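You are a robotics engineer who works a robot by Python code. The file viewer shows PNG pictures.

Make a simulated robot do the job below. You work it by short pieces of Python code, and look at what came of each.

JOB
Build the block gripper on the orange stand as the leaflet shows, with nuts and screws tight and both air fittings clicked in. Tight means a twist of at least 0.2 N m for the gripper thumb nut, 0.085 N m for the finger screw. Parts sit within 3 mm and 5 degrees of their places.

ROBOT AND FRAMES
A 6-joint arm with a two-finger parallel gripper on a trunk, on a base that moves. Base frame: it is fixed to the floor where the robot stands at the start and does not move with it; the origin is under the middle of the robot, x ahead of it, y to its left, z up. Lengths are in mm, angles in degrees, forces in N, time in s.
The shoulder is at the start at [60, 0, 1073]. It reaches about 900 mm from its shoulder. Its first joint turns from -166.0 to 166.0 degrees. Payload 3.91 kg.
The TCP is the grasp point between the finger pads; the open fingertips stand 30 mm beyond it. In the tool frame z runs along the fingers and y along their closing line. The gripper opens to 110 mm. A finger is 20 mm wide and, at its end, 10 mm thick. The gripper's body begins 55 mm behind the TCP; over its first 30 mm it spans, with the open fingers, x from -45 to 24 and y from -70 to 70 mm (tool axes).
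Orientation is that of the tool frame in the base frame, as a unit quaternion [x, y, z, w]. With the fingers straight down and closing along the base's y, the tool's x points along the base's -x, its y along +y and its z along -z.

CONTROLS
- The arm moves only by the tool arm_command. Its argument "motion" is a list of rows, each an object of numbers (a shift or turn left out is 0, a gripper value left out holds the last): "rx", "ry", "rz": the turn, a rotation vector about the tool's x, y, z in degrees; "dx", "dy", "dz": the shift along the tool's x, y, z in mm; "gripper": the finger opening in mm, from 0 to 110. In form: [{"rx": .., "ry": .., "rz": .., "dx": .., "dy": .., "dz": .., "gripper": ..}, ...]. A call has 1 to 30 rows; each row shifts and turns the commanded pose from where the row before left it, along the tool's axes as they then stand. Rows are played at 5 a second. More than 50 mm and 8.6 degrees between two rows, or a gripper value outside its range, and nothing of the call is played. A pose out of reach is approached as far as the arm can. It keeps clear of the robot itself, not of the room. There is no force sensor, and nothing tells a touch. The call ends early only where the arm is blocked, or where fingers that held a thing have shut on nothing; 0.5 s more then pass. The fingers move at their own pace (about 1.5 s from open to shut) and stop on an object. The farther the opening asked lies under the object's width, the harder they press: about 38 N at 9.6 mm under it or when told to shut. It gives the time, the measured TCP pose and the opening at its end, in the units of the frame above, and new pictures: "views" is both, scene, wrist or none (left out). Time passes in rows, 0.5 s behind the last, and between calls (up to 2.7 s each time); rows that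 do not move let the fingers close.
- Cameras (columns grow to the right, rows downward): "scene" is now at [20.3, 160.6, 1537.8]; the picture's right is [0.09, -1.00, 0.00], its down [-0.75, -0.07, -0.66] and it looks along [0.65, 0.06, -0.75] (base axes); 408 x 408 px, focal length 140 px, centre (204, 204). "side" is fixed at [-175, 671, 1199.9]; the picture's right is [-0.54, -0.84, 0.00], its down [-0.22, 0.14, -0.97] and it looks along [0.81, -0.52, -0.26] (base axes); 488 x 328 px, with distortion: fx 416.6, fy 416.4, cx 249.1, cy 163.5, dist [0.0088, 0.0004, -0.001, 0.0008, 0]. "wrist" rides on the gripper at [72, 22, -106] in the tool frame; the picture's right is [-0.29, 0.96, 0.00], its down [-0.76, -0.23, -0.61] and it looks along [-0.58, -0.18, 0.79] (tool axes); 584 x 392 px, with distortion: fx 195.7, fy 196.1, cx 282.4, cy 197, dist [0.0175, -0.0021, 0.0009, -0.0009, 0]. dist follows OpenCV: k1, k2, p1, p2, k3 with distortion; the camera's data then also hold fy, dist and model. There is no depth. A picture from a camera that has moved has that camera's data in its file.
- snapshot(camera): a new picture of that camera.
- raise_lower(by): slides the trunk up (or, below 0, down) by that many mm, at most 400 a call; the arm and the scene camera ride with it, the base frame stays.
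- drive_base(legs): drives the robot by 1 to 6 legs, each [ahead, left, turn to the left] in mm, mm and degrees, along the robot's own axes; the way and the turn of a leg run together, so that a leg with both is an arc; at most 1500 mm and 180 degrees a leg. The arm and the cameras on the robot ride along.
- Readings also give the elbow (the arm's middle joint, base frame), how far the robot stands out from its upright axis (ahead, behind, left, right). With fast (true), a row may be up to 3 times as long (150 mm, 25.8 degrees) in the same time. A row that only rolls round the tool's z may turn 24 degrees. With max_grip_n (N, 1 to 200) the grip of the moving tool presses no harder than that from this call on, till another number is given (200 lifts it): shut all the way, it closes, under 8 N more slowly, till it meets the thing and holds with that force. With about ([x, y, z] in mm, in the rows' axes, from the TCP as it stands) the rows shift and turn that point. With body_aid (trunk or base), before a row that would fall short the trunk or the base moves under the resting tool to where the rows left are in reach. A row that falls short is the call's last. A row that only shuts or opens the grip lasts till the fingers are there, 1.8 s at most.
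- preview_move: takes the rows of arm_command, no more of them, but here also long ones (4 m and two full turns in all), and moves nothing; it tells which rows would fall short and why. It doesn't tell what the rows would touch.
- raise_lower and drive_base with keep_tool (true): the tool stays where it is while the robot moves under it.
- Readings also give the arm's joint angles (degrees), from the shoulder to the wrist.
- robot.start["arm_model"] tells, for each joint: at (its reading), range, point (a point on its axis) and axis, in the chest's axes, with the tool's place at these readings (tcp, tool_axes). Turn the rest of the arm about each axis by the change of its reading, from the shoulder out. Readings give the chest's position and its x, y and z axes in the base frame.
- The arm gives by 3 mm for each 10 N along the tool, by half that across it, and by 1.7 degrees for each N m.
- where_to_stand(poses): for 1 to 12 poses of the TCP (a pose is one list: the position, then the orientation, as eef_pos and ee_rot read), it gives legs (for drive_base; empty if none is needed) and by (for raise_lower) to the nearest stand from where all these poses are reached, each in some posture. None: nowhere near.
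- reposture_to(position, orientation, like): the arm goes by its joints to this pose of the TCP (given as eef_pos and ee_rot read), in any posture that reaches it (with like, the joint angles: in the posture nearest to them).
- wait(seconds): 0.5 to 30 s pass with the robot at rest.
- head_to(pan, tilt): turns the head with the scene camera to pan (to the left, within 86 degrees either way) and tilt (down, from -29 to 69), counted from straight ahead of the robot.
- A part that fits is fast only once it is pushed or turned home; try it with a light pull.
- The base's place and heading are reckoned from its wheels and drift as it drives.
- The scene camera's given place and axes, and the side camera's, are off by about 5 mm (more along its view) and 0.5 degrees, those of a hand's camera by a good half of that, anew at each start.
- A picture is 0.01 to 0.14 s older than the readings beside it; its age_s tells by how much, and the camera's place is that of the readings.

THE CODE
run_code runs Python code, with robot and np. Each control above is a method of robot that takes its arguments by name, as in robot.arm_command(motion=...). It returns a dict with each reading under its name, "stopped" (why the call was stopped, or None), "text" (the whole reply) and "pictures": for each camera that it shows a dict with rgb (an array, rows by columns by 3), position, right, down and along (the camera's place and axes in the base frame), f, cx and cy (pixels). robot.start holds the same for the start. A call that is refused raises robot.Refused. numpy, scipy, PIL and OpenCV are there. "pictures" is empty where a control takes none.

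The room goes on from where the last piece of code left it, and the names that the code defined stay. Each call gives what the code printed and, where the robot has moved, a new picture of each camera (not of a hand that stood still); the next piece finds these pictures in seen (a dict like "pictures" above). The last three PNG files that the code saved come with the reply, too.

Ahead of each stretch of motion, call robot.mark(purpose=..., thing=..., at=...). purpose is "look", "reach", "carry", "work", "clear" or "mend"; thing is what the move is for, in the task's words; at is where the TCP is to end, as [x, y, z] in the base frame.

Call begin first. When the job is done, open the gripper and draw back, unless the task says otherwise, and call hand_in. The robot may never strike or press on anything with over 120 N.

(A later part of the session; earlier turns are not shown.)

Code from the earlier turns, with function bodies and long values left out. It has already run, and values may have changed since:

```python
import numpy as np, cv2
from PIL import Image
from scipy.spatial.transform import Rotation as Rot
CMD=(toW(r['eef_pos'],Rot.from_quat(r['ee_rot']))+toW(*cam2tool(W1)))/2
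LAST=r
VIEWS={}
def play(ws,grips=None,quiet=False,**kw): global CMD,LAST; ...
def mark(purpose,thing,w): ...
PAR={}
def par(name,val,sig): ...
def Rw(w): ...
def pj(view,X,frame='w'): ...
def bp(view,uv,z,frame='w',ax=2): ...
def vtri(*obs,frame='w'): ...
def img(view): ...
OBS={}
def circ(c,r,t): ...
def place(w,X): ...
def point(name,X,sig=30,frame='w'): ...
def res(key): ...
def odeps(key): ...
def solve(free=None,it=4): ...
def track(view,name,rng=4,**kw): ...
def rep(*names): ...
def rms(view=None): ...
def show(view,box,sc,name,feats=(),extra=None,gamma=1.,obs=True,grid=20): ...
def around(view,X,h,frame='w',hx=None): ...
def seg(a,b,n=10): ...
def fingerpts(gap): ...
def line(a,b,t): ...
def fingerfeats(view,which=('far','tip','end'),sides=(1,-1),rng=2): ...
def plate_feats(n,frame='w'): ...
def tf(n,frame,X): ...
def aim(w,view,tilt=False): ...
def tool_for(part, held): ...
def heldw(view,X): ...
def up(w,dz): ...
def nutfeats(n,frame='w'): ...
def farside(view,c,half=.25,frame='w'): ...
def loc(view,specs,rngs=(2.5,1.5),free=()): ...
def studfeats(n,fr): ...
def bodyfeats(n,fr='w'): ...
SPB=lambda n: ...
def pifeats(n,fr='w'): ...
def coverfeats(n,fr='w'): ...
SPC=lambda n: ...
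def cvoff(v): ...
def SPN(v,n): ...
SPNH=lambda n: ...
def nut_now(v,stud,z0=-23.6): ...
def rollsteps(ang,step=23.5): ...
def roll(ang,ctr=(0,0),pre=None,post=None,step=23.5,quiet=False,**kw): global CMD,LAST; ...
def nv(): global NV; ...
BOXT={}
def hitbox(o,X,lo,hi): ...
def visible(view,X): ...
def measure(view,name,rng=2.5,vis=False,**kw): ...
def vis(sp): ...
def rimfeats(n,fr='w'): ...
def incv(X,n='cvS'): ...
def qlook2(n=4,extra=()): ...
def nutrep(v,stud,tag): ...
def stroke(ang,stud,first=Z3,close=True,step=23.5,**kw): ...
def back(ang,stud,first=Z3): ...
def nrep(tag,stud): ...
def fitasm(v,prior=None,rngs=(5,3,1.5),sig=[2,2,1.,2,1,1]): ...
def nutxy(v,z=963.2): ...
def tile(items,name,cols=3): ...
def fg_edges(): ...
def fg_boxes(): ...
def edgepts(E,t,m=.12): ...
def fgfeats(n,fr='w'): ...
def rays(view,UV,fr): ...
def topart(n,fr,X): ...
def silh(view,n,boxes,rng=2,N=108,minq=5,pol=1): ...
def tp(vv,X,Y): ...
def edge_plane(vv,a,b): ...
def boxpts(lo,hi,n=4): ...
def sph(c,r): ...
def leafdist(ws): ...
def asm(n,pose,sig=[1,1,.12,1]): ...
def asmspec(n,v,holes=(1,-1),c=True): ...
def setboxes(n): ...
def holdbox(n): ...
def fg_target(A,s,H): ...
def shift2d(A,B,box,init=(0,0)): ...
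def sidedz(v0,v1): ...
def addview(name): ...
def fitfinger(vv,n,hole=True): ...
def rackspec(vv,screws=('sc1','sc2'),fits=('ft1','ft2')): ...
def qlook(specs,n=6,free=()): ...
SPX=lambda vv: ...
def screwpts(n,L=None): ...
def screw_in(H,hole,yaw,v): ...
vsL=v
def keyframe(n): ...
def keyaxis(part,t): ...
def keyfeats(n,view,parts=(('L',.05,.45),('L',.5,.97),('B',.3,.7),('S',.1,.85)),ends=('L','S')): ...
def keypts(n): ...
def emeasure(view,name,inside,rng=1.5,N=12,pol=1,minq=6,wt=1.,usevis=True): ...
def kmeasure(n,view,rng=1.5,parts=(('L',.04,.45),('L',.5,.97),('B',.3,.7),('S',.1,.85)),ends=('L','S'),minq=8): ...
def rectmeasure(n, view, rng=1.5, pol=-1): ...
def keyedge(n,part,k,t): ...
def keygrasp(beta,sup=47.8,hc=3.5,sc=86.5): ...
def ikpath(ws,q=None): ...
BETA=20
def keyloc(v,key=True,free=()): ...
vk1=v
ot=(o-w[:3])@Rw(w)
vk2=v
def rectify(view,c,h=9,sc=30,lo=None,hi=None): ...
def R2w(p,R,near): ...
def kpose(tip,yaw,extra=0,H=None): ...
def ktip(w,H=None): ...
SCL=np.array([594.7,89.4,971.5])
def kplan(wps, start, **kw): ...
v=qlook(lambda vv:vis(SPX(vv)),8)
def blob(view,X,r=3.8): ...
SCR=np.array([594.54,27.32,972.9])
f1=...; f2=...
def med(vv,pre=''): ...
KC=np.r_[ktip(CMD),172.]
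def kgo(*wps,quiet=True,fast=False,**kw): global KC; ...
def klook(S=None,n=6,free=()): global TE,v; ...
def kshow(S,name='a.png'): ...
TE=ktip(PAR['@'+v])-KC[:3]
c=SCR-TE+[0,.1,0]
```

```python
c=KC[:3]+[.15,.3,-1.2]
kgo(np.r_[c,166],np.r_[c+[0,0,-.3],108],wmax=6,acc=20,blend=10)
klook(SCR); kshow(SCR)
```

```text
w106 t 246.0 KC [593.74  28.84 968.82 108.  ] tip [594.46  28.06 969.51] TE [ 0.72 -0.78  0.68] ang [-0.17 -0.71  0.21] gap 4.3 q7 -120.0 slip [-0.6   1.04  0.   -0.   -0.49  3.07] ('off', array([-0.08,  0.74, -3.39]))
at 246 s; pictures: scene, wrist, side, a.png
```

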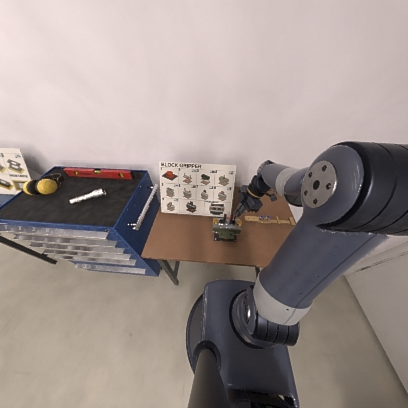

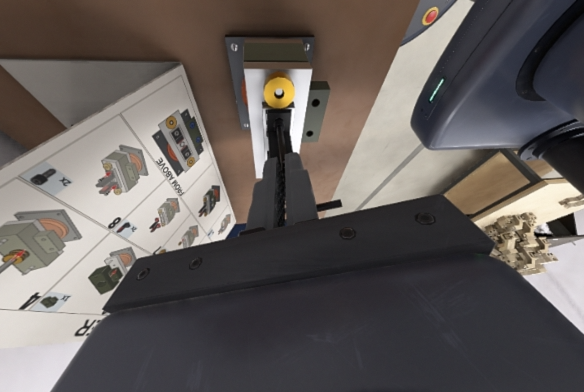

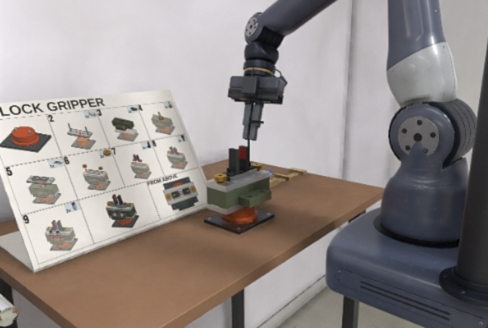

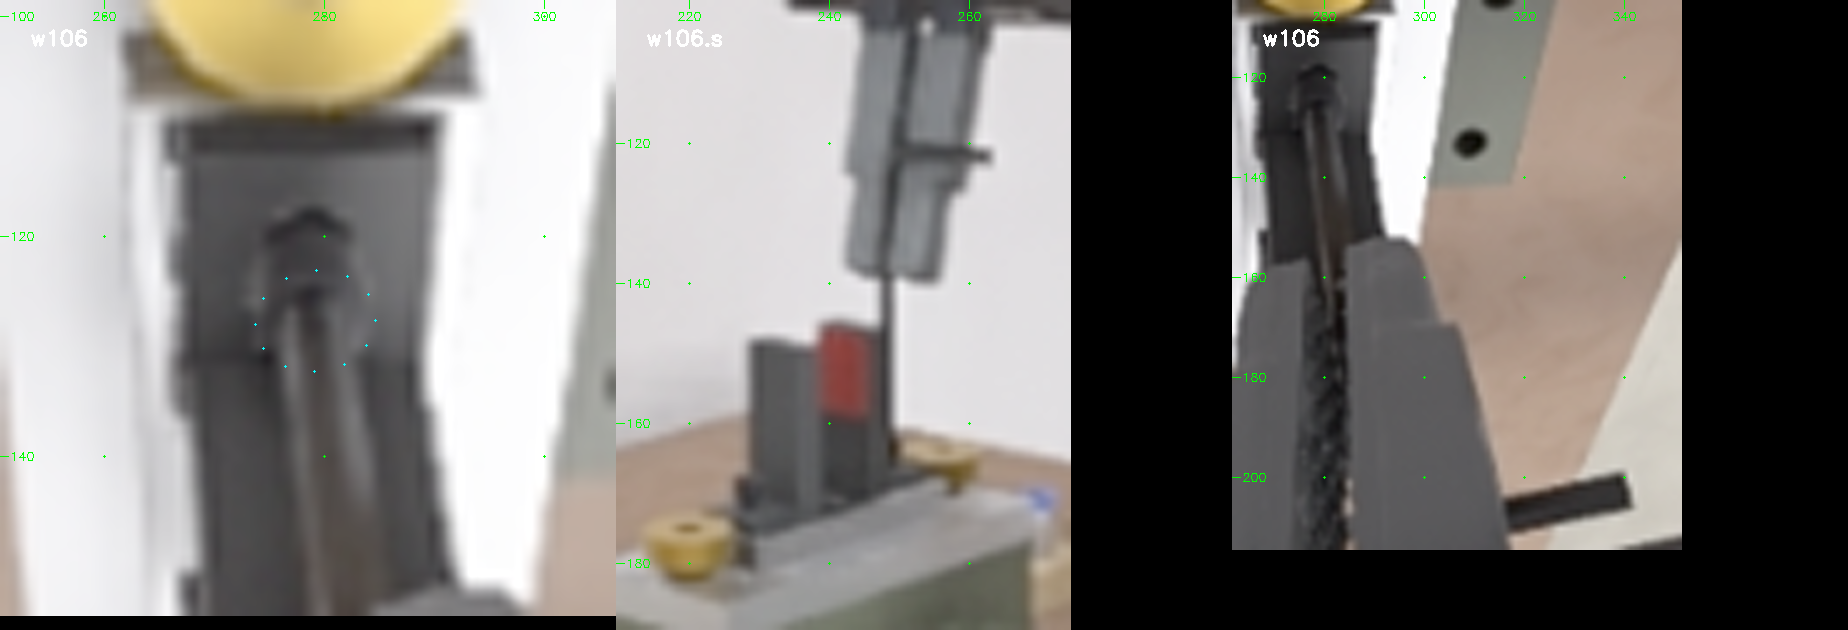

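```python
for vv in ('w103','w104','w105','w106'):
    p=VIEWS[vv]; print(vv,'eef',p['eef']-p['cmd'],'cam',p['camw']-p['cmd'],'fit',PAR['@'+vv]-p['cmd'], 'q',np.round(np.array(p['q'])-ikpath([p['cmd']],np.array(p['q']))[0][0],1))
    print('   side asm shift',shift2d(img('w102.s'),img(vv+'.s'),(210,165,240,200)))
rms(v)
def kslip(vv):
    par('keyHn',PAR['keyH'],[.01,.01,.01,.01,.01,10])
    for k in [k for k in OBS if k[1].startswith('keyHn')]: OBS.pop(k)
    for rg in (3,1): kmeasure('keyHn',vv,rg,parts=(('S',.55,.9),),ends=('S',)); solve(['keyHn'])
    r=PAR['keyHn'][5]; kmeasure('keyHn',vv+'.s',1.5,parts=(('L',.48,.56),),ends=(),minq=45); med(vv+'.s','keyHn'); return r
for vv in ('w103','w104','w105','w106'): print(kslip(vv))
tile([(vv,(270,145,350,215),10,dict(gamma=.6)) for vv in('w105','w106')],'a.png',2)
show(v,(215,25,345,160),7,'b.png',feats=[n for n,_ in SPX(v)])
```

```text
w103 eef [ 0.55 -1.51  1.45 -0.39 -0.12 -0.1 ] cam [ 1.75 -1.48  2.42 -0.16 -0.17  0.09] fit [ 0.82 -1.74  0.73 -0.35 -0.2  -0.09] q [ 0.6 -0.4  0.  -0.1 -0.1  0.5 -0.2]
   side asm shift (array([-0.06,  0.01]), 0.996162682534939)
w104 eef [-0.38 -0.29  1.74  0.02  0.05  0.1 ] cam [ 1.56 -1.44  2.88  0.29  0.08  0.08] fit [ 0.93 -1.26  1.28  0.09  0.01  0.12] q [ 0.4 -0.4  0.  -0.1 -0.1  0.4 -0.6]
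   side asm shift (array([-0.03,  0.01]), 0.9962643141773355)
w105 eef [ 0.13 -1.03  2.93 -0.28  0.03 -0.01] cam [ 1.22 -1.56  3.16 -0.01 -0.02  0.1 ] fit [ 0.66 -1.76  1.74 -0.14  0.02  0.03] q [ 0.5 -0.5  0.  -0.  -0.1  0.5 -0.3]
   side asm shift (array([-0.02,  0.03]), 0.9959347682098094)
w106 eef [-0.84 -1.49  1.33 -0.25 -0.49  0.35] cam [ 0.48 -0.62  1.62 -0.18 -0.5   0.36] fit [ 0.72 -1.84  0.51 -0.17 -0.71  0.21] q [ 0.8 -0.3  0.   0.2  0.6  0.3 -0.8]
   side asm shift (array([0.01, 0.06]), 0.9954646154676441)
{('w106', 'st.b11'): (0.21, 16), ('w106', 'st.b1-1'): (0.28, 16), ('w106', 'st.b-1-1'): (0.36, 12), ('w106', 'A1.rect'): (0.19, 24), ('w106', 'A1.p1'): (0.22, 16), ('w106', 'A1.p-1'): (0.29, 16), ('w106', 'A1.no-1'): (0.25, 22), ('w106', 'A1.ni-1'): (0.26, 12), ('w106', 'keyHn.L3_0.10_0.37'): (0.13, 11), ('w106', 'keyHn.S3_0.55_0.90'): (0.16, 6), ('w106', 'keyHn.S0_0.55_0.90'): (0.12, 6), ('w106', 'keyHn.Se4'): (0.14, 3)}
w103.s {'keyHn.L5_0.48_0.56': 0.25, 'keyHn.L2_0.48_0.56': 0.2}
1.357739598719655
w104.s {'keyHn.L5_0.48_0.56': 0.5, 'keyHn.L2_0.48_0.56': 0.0}
1.606804488738033
w105.s {'keyHn.L5_0.48_0.56': 0.4, 'keyHn.L2_0.48_0.56': 0.1}
1.7130627240380683
w106.s {'keyHn.L0_0.48_0.56': 0.1, 'keyHn.L3_0.48_0.56': 0.3}
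1.7177017041973284
at 246 s; pictures: a.png, b.png
```

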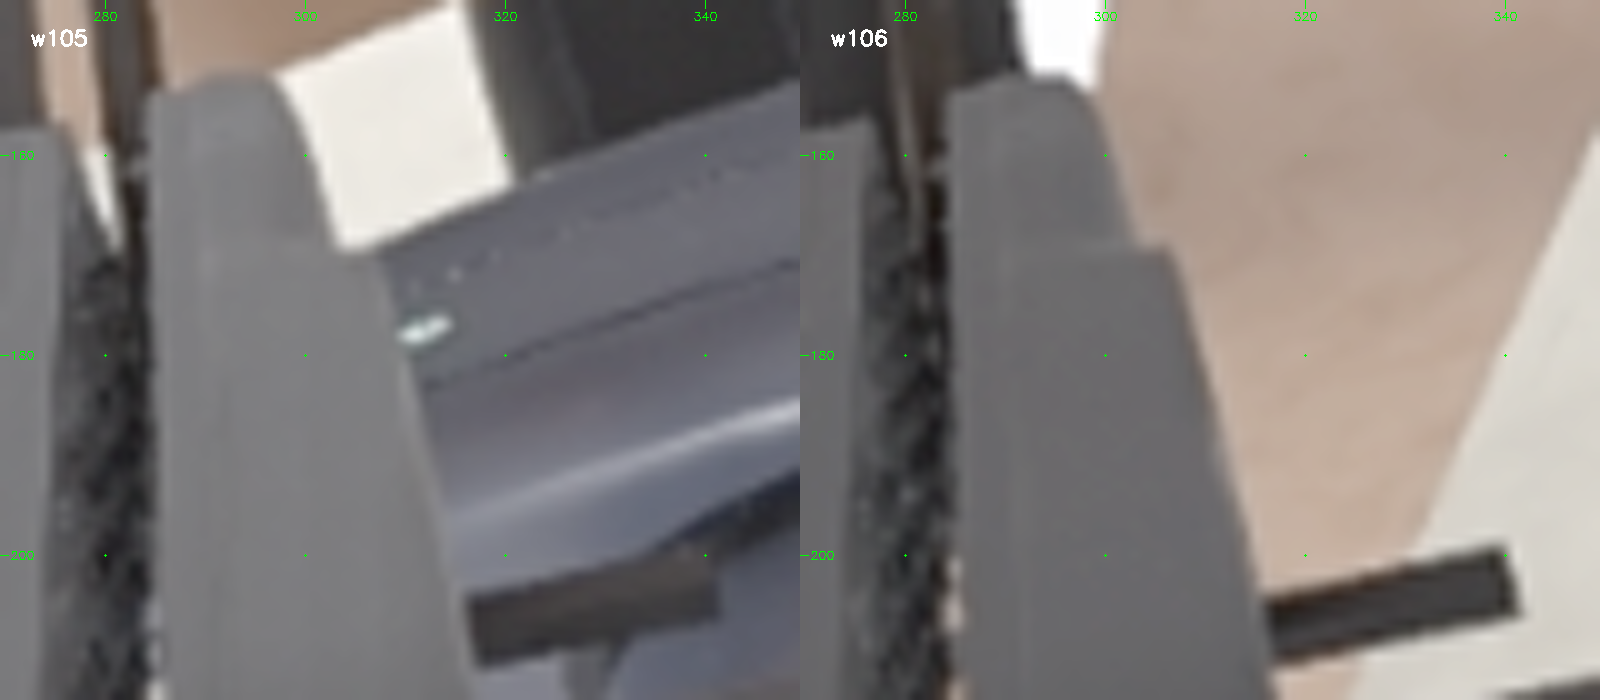

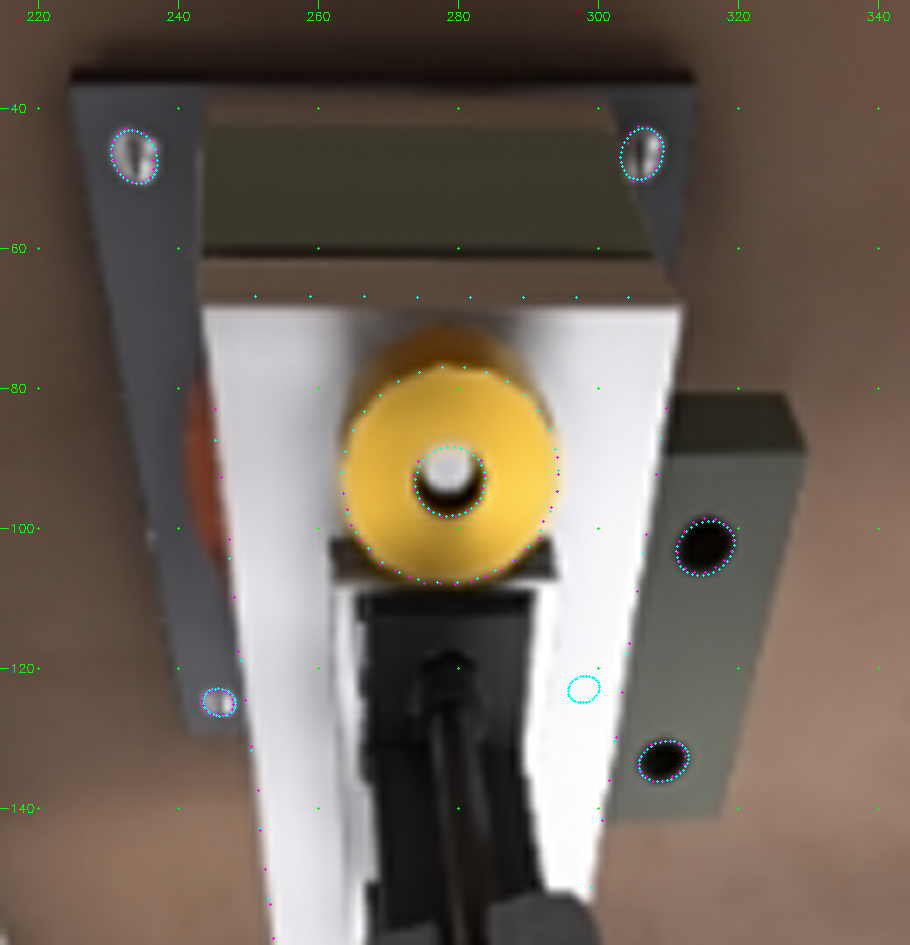

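```python
PAR['keyH'][:]=[15.7,0.05,81.0,20.1,-.3,0.3]
KC=np.r_[ktip(CMD),108.]; print(KC)
def klook(S=None,n=6,free=()):
    global v,TE
    BOXT['key']=([-6,-4.5,30],[19,4.5,82])
    v=qlook(lambda vv:vis(SPX(vv)),n,free=free); BOXT.pop('key')
    par('keyHn',PAR['keyH'],[.01,.01,.01,.01,.01,10])
    for k in [k for k in OBS if k[1].startswith('keyHn')]: OBS.pop(k)
    for rg in (3,1): kmeasure('keyHn',v,rg,parts=(('S',.55,.9),),ends=('S',)); solve(['keyHn'])
    w=PAR['@'+v]; T=ktip(w); TE=T-KC[:3]; p=VIEWS[v]; p['KC']=KC.copy()
    ang=np.mean([Rot.from_matrix(Rw(x)@Rw(CMD).T).as_rotvec(degrees=True) for x in(w,w,p['eef'],p['camw'])],0); p['ang']=ang
    try: sh=shift2d(img('w102.s'),img(v+'.s'),(210,172,240,200))[0]
    except Exception: sh=None
    p['sh']=sh
    print(v,'t',LAST['time_s'],'KC',KC,'tip',T,'TE',TE,'rot uvz',ang,'gap',LAST['finger_gap'],'q7',LAST['joint angles'][6],'keyroll %.1f'%PAR['keyHn'][5],'asm',sh,'' if S is None else ('off',T-S))
    return T
kgo([593.84,28.9,KC[2]-1.1,-15],wmax=8.4,acc=21)
klook(SCR); kshow(SCR)
```

```text
[593.96  28.23 968.36 108.  ]
w107 t 249.5 KC [593.84  28.9  967.26 -15.  ] tip [594.51  27.45 968.13] TE [ 0.67 -1.45  0.87] rot uvz [ 0.14 -0.13 -0.13] gap 4.3 q7 40.9 keyroll -0.7 asm [-0.01  0.02] ('off', array([-0.03,  0.13, -4.77]))
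at 249 s; pictures: scene, wrist, side, a.png
```

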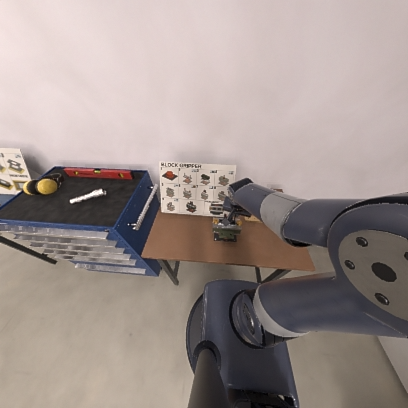

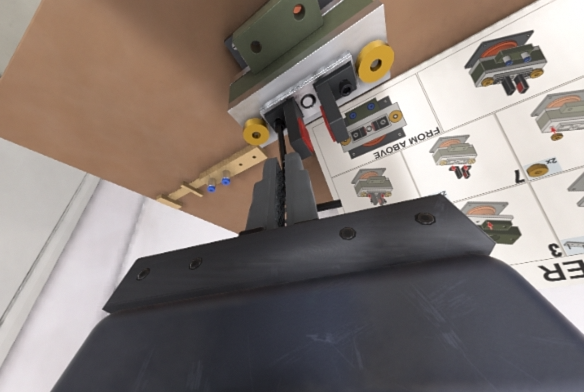

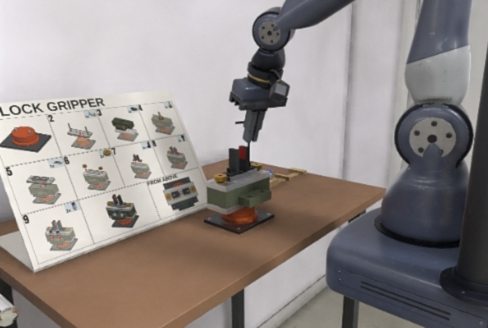

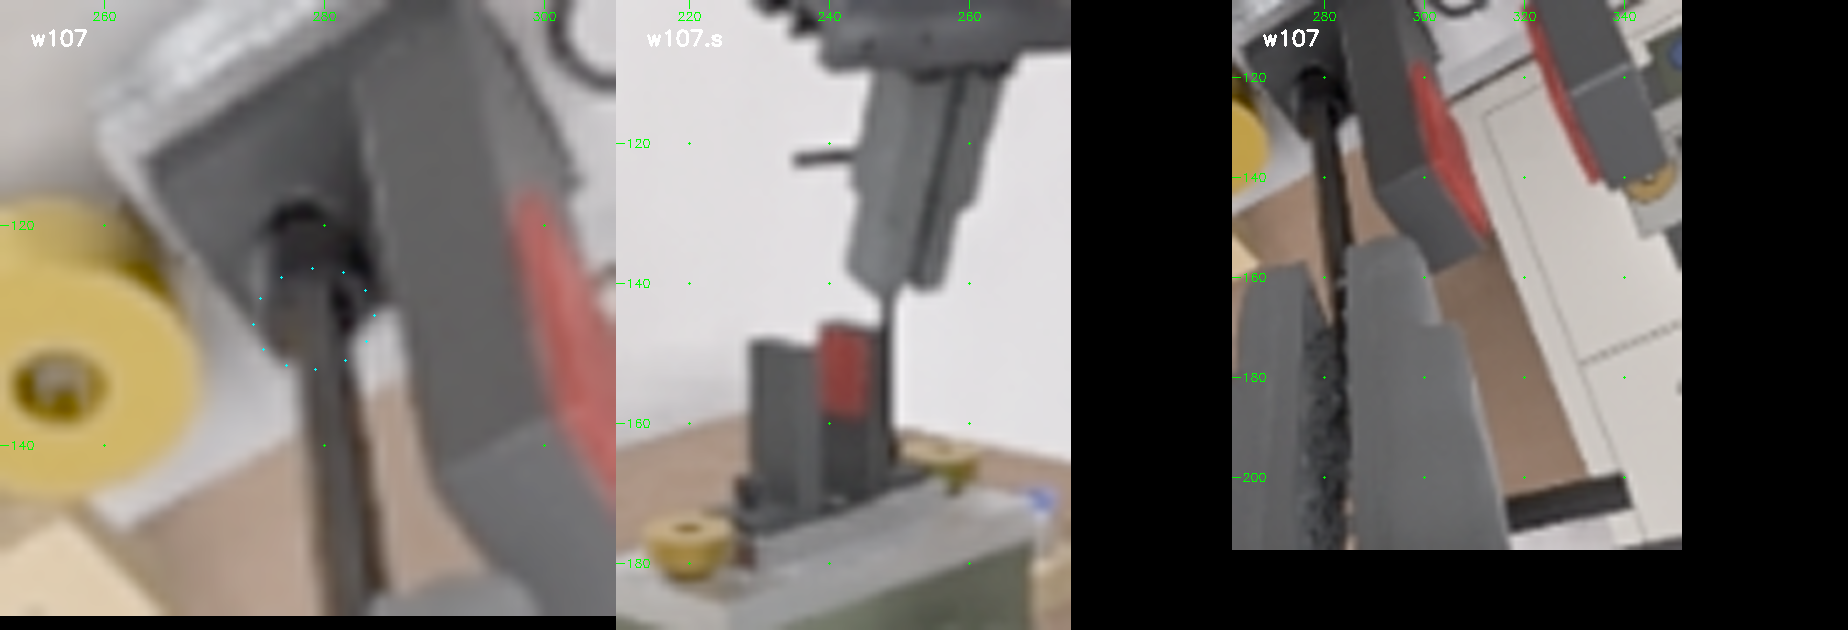

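```python
kgo([593.84,28.85,KC[2]-.2,-135],wmax=8.4,acc=21)
klook(SCR); kshow(SCR,'b.png')
def kback(S,y1,clear=2.2):
    z=S[2]+clear-1.0
    y0=KC[3]; pre=[np.r_[KC[:2],(KC[2]+z)/2,y0+1.5],np.r_[KC[:2],z+1,y0+3]]
    ws,P=kplan([np.r_[KC[:2],z+1.5,y0+40],np.r_[KC[:2],z+1.5,y1-30],np.r_[KC[:2],z,y1]],pre[-1],wmax=14,acc=11)
    play(np.vstack([[kpose(p[:3],p[3]) for p in pre],ws]),quiet=True,fast=True); KC[:]=P[-1][:4]
kback(SCR+[0,0,-.8],170)
klook(SCR); kshow(SCR); b3=blob(v,SCR+[0,0,-.8]); print(bp(v,b3,594.54,ax=0))
```

```text
w108 t 252.9 KC [ 593.84   28.85  967.06 -135.  ] tip [594.56  27.64 968.54] TE [ 0.72 -1.21  1.48] rot uvz [ 0.24  0.07 -0.12] gap 4.3 q7 153.0 keyroll -0.4 asm [-0.04  0.05] ('off', array([ 0.02,  0.32, -4.36]))
w109 t 258.8 KC [593.84  28.85 973.3  170.  ] tip [594.26  26.26 974.46] TE [ 0.42 -2.59  1.16] rot uvz [-0.14  0.38 -0.09] gap 4.3 q7 -165.9 keyroll 0.5 asm [-0.01  0.04] ('off', array([-0.28, -1.06,  1.56]))
w109 blob [587.11  22.55 972.1 ] r 3.13 lo/hi 107 66 hex corner az 58.0 1.04
[594.54  20.25 982.  ]
at 259 s; pictures: scene, wrist, side, b.png, a.png
```

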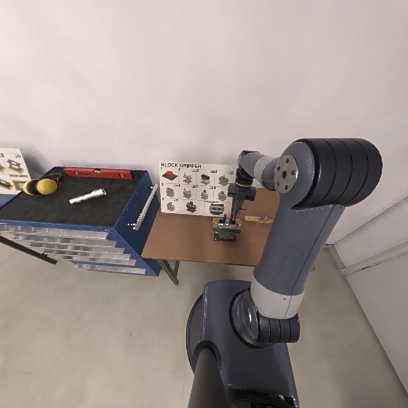

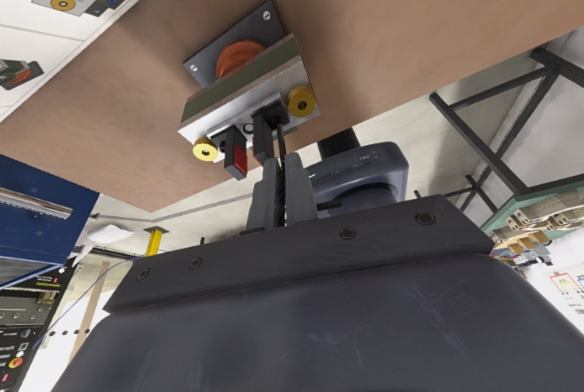

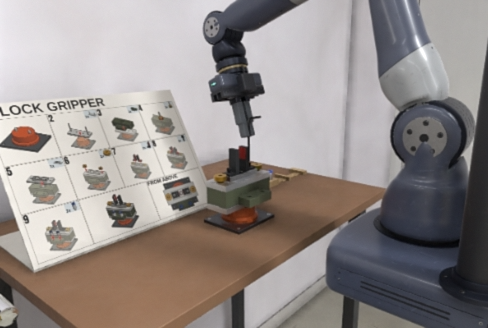

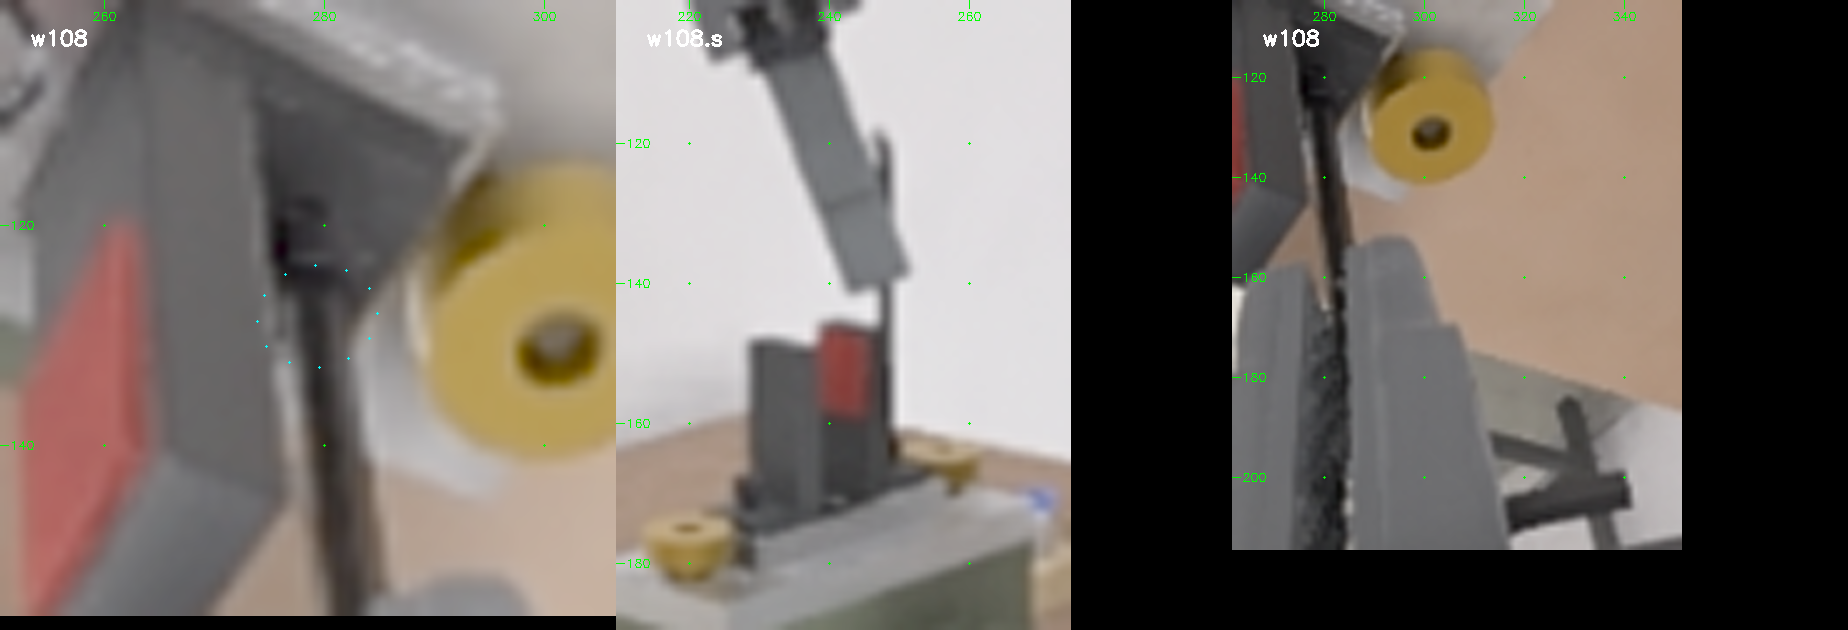

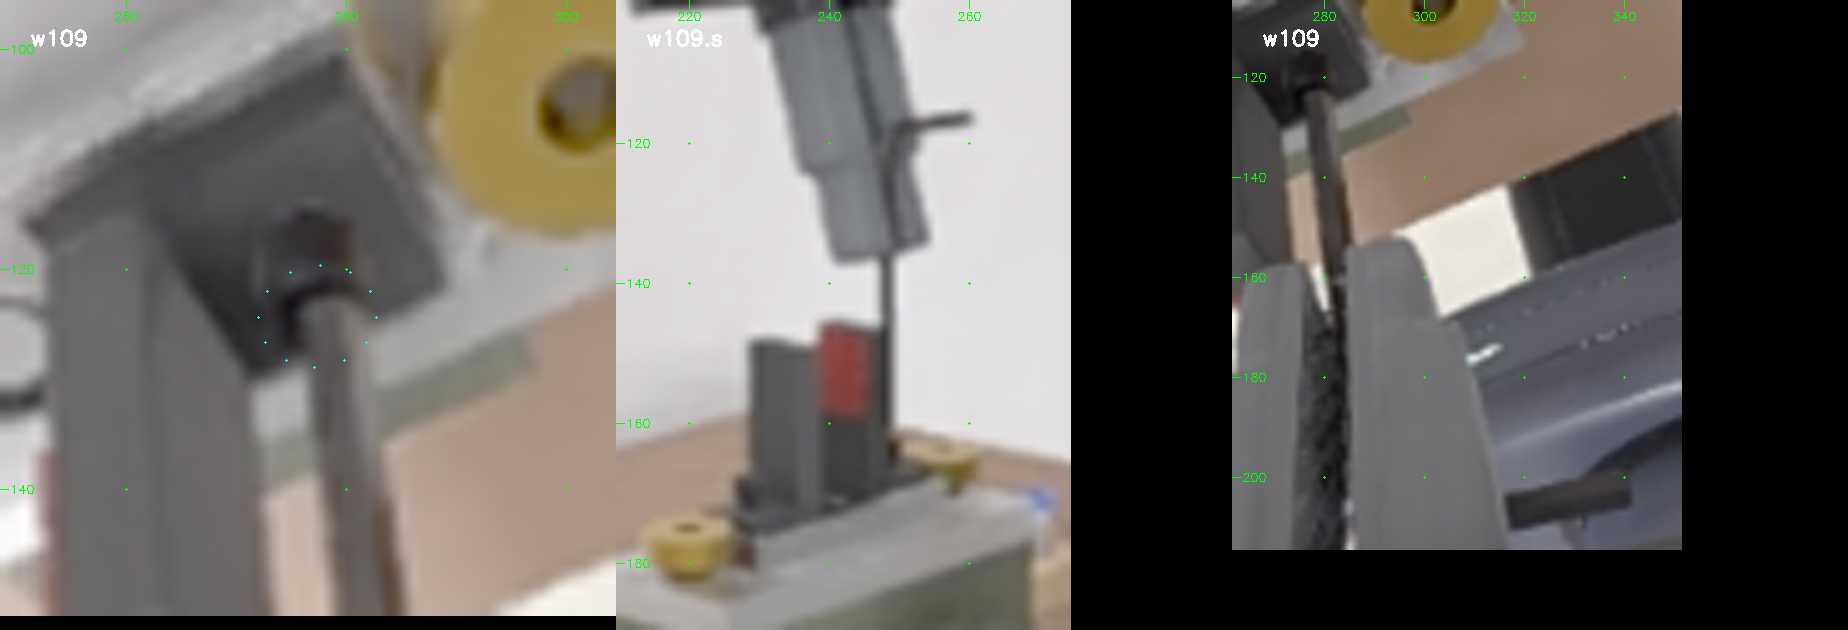

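```python
def kinsert(S,depth=2.2,gain=.75):
    d=(S-(KC[:3]+TE))*gain; c=KC[:2]+d[:2]; y=KC[3]
    P=[np.r_[c,S[2]+.8-1.1,y],np.r_[c,S[2]-.8-1.1,y],np.r_[c,S[2]-depth-1.1,y]]
    play([kpose(p[:3],p[3]) for p in P],quiet=True); KC[:]=P[-1]
SCR[1]=27.45; SCR[2]=972.1
kinsert(SCR,2.6); klook(SCR); kshow(SCR)
```

```text
w110 t 259.9 KC [594.05  29.74 968.4  170.  ] tip [593.87  27.85 969.95] TE [-0.18 -1.89  1.55] rot uvz [ 0.05  0.58 -0.14] gap 4.3 q7 -166.0 keyroll 0.6 asm [0.01 0.04] ('off', array([-0.67,  0.4 , -2.15]))
at 260 s; pictures: scene, wrist, side, a.png
```

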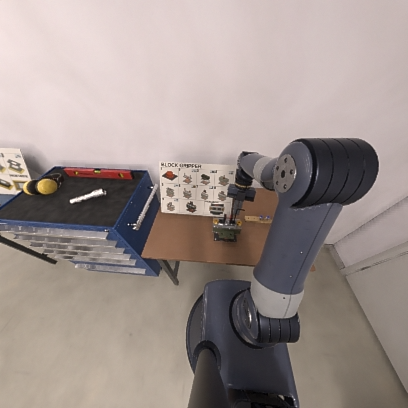

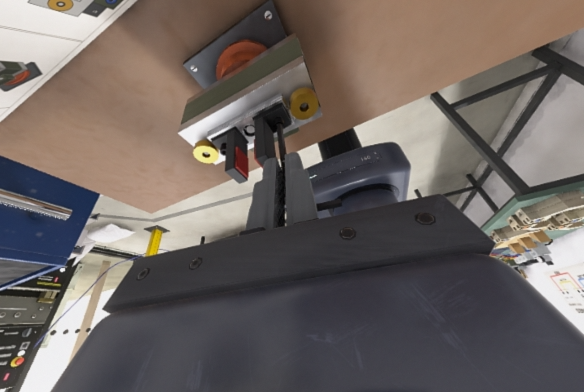

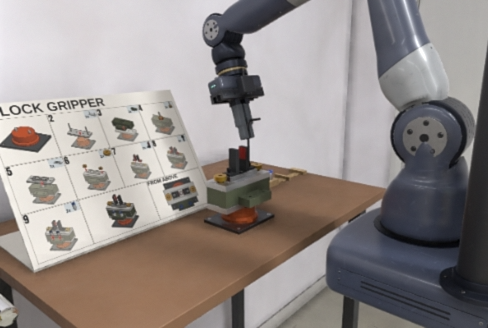

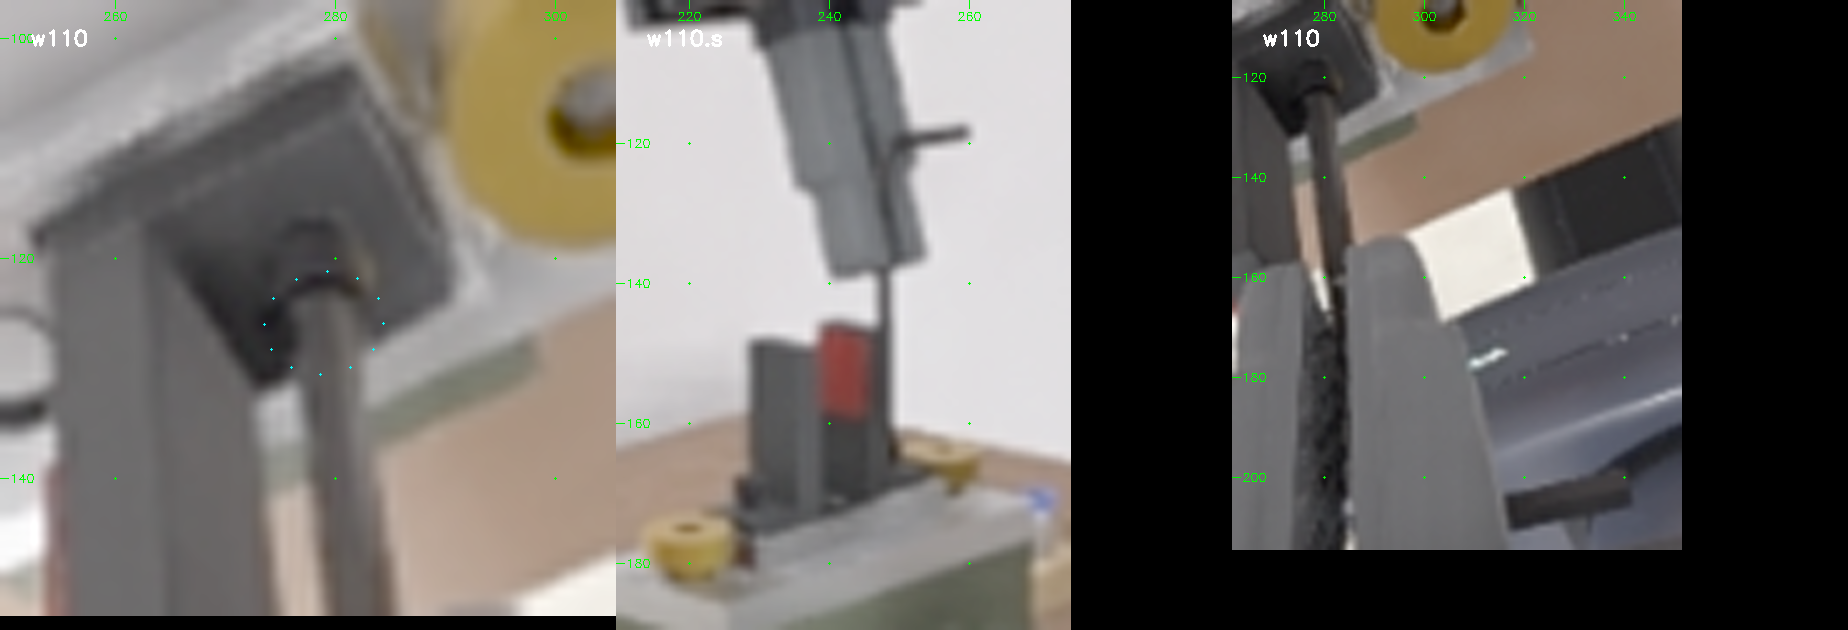

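```python
CXY=np.array([593.9,28.9])
kgo(np.r_[CXY,966.0,140],np.r_[CXY,965.9,100],wmax=8.4,acc=28,blend=10)
klook(SCR); kshow(SCR)
```

```text
w111 t 262.3 KC [593.9  28.9 965.9 100. ] tip [594.61  28.   968.3 ] TE [ 0.71 -0.9   2.4 ] rot uvz [ 0.69 -0.09 -0.03] gap 4.3 q7 -113.9 keyroll 0.7 asm [-0.06  0.  ] ('off', array([ 0.07,  0.55, -3.8 ]))
at 262 s; pictures: scene, wrist, side, a.png
```

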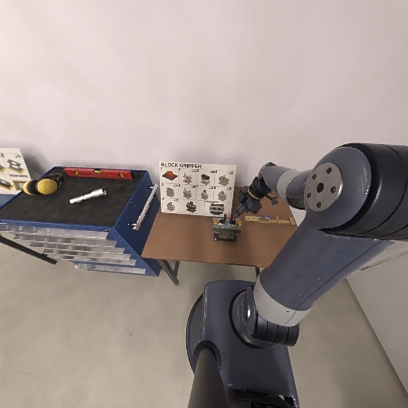

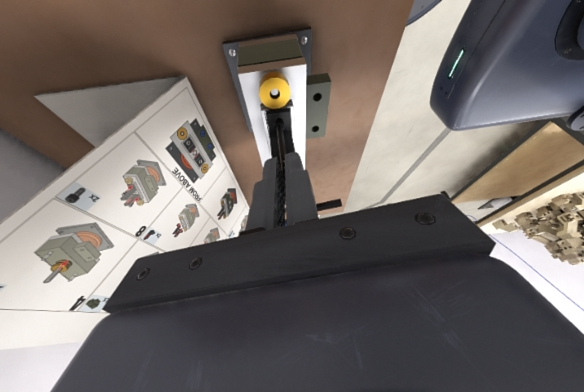

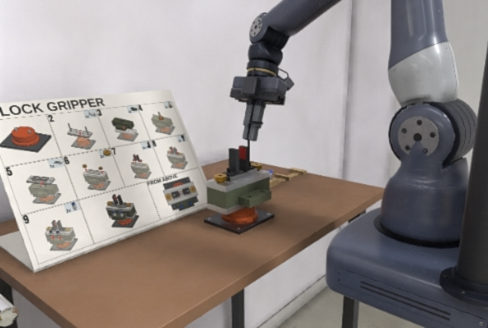

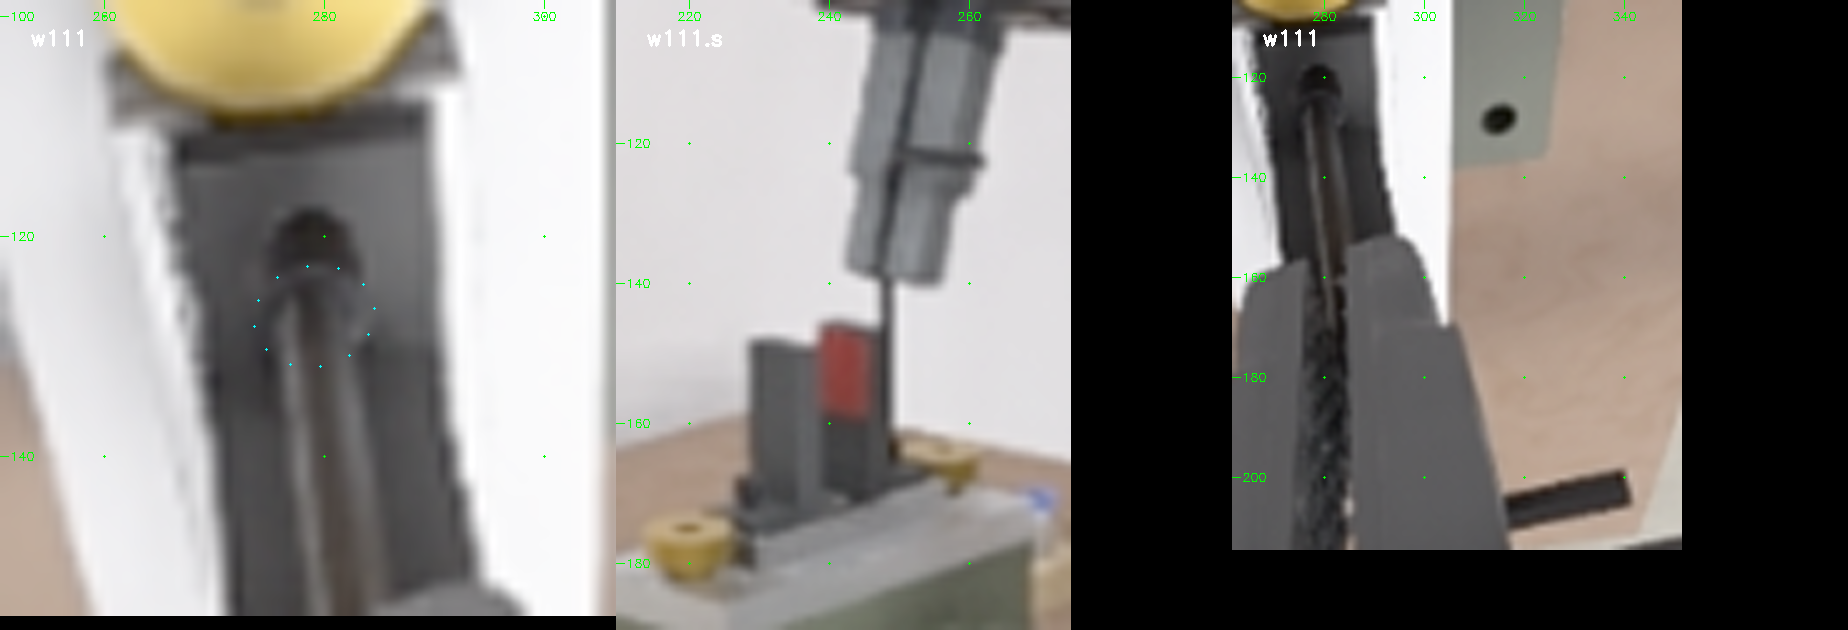

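```python
ims=[rectify(n,[594.54,27.4,972.9],h=12,sc=20,lo=0,hi=45) for n in('w106','w111','w104','w109','w105','w110')]
Image.fromarray(np.vstack([np.hstack(ims[0::2]),np.hstack(ims[1::2])])).save('a.png')
tile([(n+'.s',(240,154,258,172),22,dict(gamma=.6)) for n in('w102','w103','w104','w105','w106','w107','w108','w109','w110','w111')],'b.png',4)
for n in('w102','w103','w104','w105','w106','w107','w108','w109','w110','w111'): print(n,img(n+'.s').mean(2)[158:167,250].round(),img(n+'.s').mean(2)[158:167,249].round())
```

```text
w102 [208. 209. 191. 118.  67.  52.  52.  47.  52.] [188. 186. 155. 100.  55.  32.  25.  32.  43.]
w103 [215. 214. 193. 120.  67.  49.  50.  41.  44.] [189. 185. 154. 100.  51.  19.  15.  25.  33.]
w104 [211. 212. 195. 122.  67.  50.  49.  42.  45.] [161. 159. 139.  97.  49.  18.  14.  24.  34.]
w105 [207. 199. 180. 108.  64.  49.  51.  48.  44.] [96. 91. 81. 50. 37. 21. 16. 24. 33.]
w106 [209. 209. 193. 119.  70.  50.  50.  46.  43.] [98. 97. 90. 53. 31. 16. 15. 21. 26.]
w107 [214. 214. 197. 119.  73.  52.  51.  44.  43.] [100. 101.  91.  53.  33.  22.  15.  19.  27.]
w108 [208. 209. 194. 118.  69.  49.  48.  41.  41.] [97. 99. 95. 55. 29. 15. 13. 20. 29.]
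w109 [191. 190. 174. 112.  69.  49.  47.  39.  41.] [87. 86. 82. 72. 48. 20. 13. 19. 26.]
w110 [205. 206. 190. 116.  76.  56.  49.  38.  42.] [115. 115. 101.  57.  35.  24.  16.  20.  29.]
w111 [209. 208. 192. 116.  68.  49.  47.  37.  39.] [97. 98. 96. 62. 36. 18. 13. 18. 28.]
at 262 s; pictures: a.png, b.png
```

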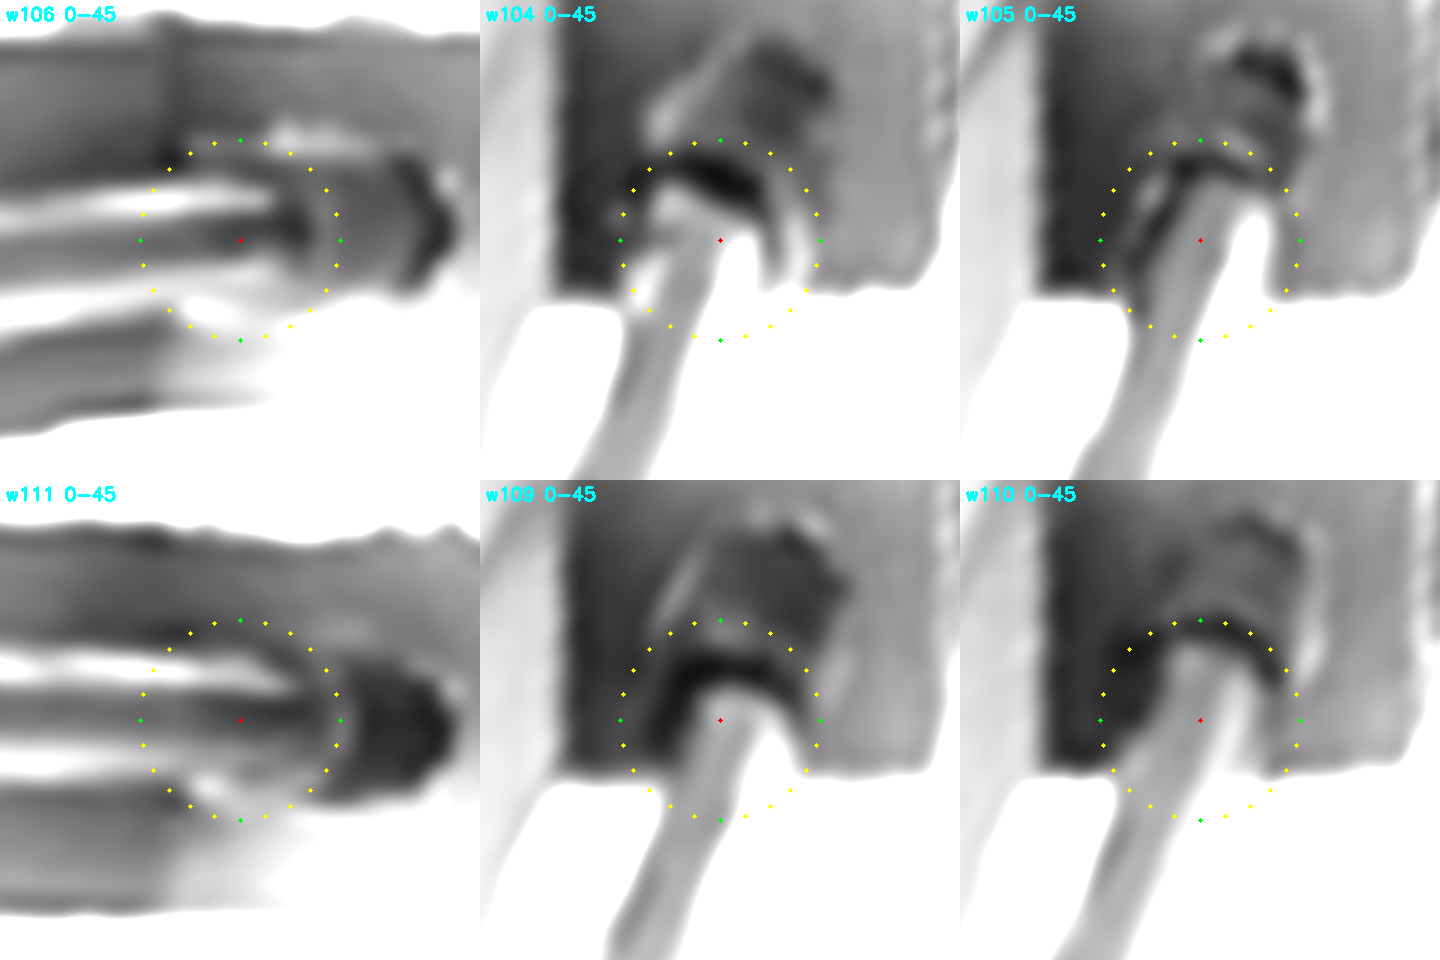

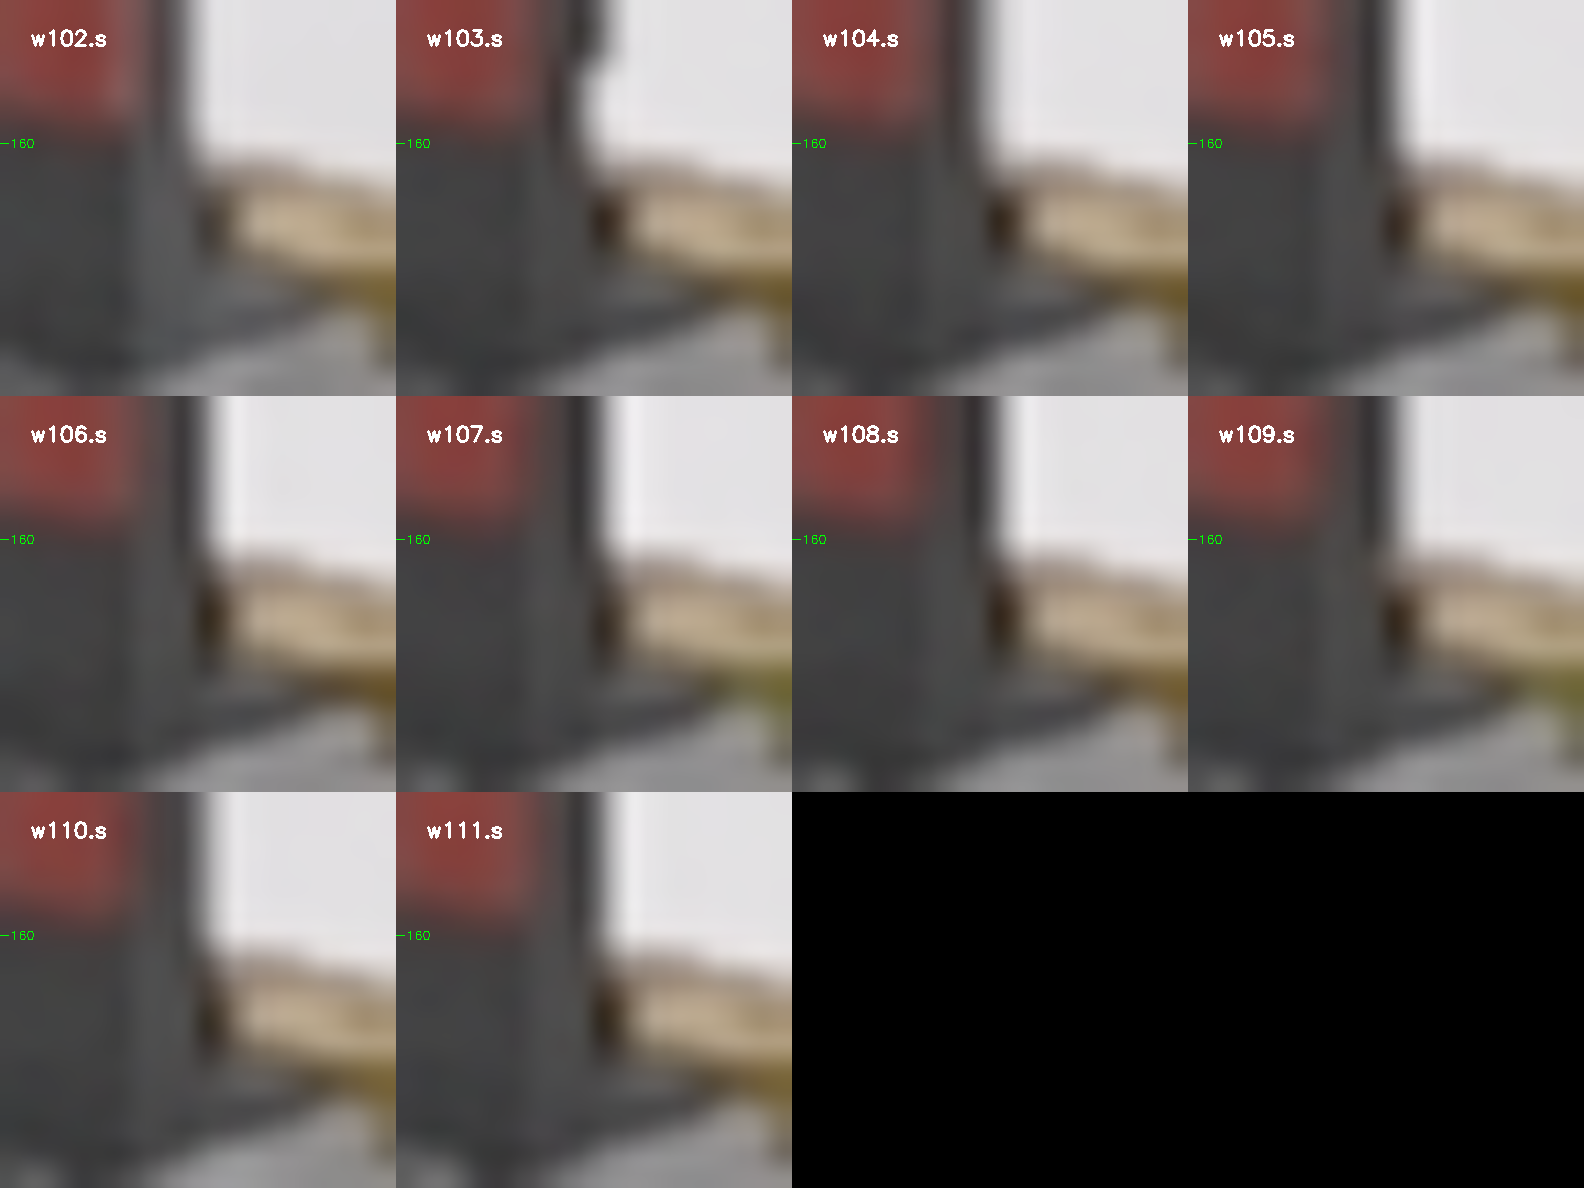

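```python
bl1=blob(vsL,SCL); bl2=blob('w107',SCL); print(vtri((vsL,bl1),('w107',bl2)), place(PAR['A1'],[[31,0,0],[-31,0,0]]))
kgo(np.r_[CXY+[0,.1],965.0,-135],wmax=8.4,acc=28)
klook(SCR); kshow(SCR)
for n in('w108',v): print(n,img(n+'.s').mean(2)[158:167,250].round(),img(n+'.s').mean(2)[158:167,249].round())
print(shift2d(img('w108.s'),img(v+'.s'),(225,100,256,143)))
```

```text
w99 blob [594.56  89.64 971.5 ] r 2.77 lo/hi 6 23 hex corner az 39.0 0.45
w107 blob [595.7   89.91 971.5 ] r 2.59 lo/hi 11 39 hex corner az 31.0 0.66
(array([594.86,  89.97, 972.48]), [array([0.2, 0.1]), array([ 0.1, -0.3])]) [[595.09  89.28 948.31]
 [594.57  27.29 948.31]]
w112 t 268.4 KC [ 593.9   29.   965.  -135. ] tip [594.18  27.29 967.32] TE [ 0.28 -1.71  2.32] rot uvz [0.02 0.33 0.08] gap 4.3 q7 152.9 keyroll 1.4 asm [0.05 0.03] ('off', array([-0.36, -0.16, -4.78]))
w108 [208. 209. 194. 118.  69.  49.  48.  41.  41.] [97. 99. 95. 55. 29. 15. 13. 20. 29.]
w112 [206. 207. 191. 114.  78.  63.  49.  28.  35.] [115. 106.  90.  51.  38.  33.  19.  14.  23.]
(array([-0.08,  0.59]), 0.9980019132733378)
at 268 s; pictures: scene, wrist, side, a.png
```

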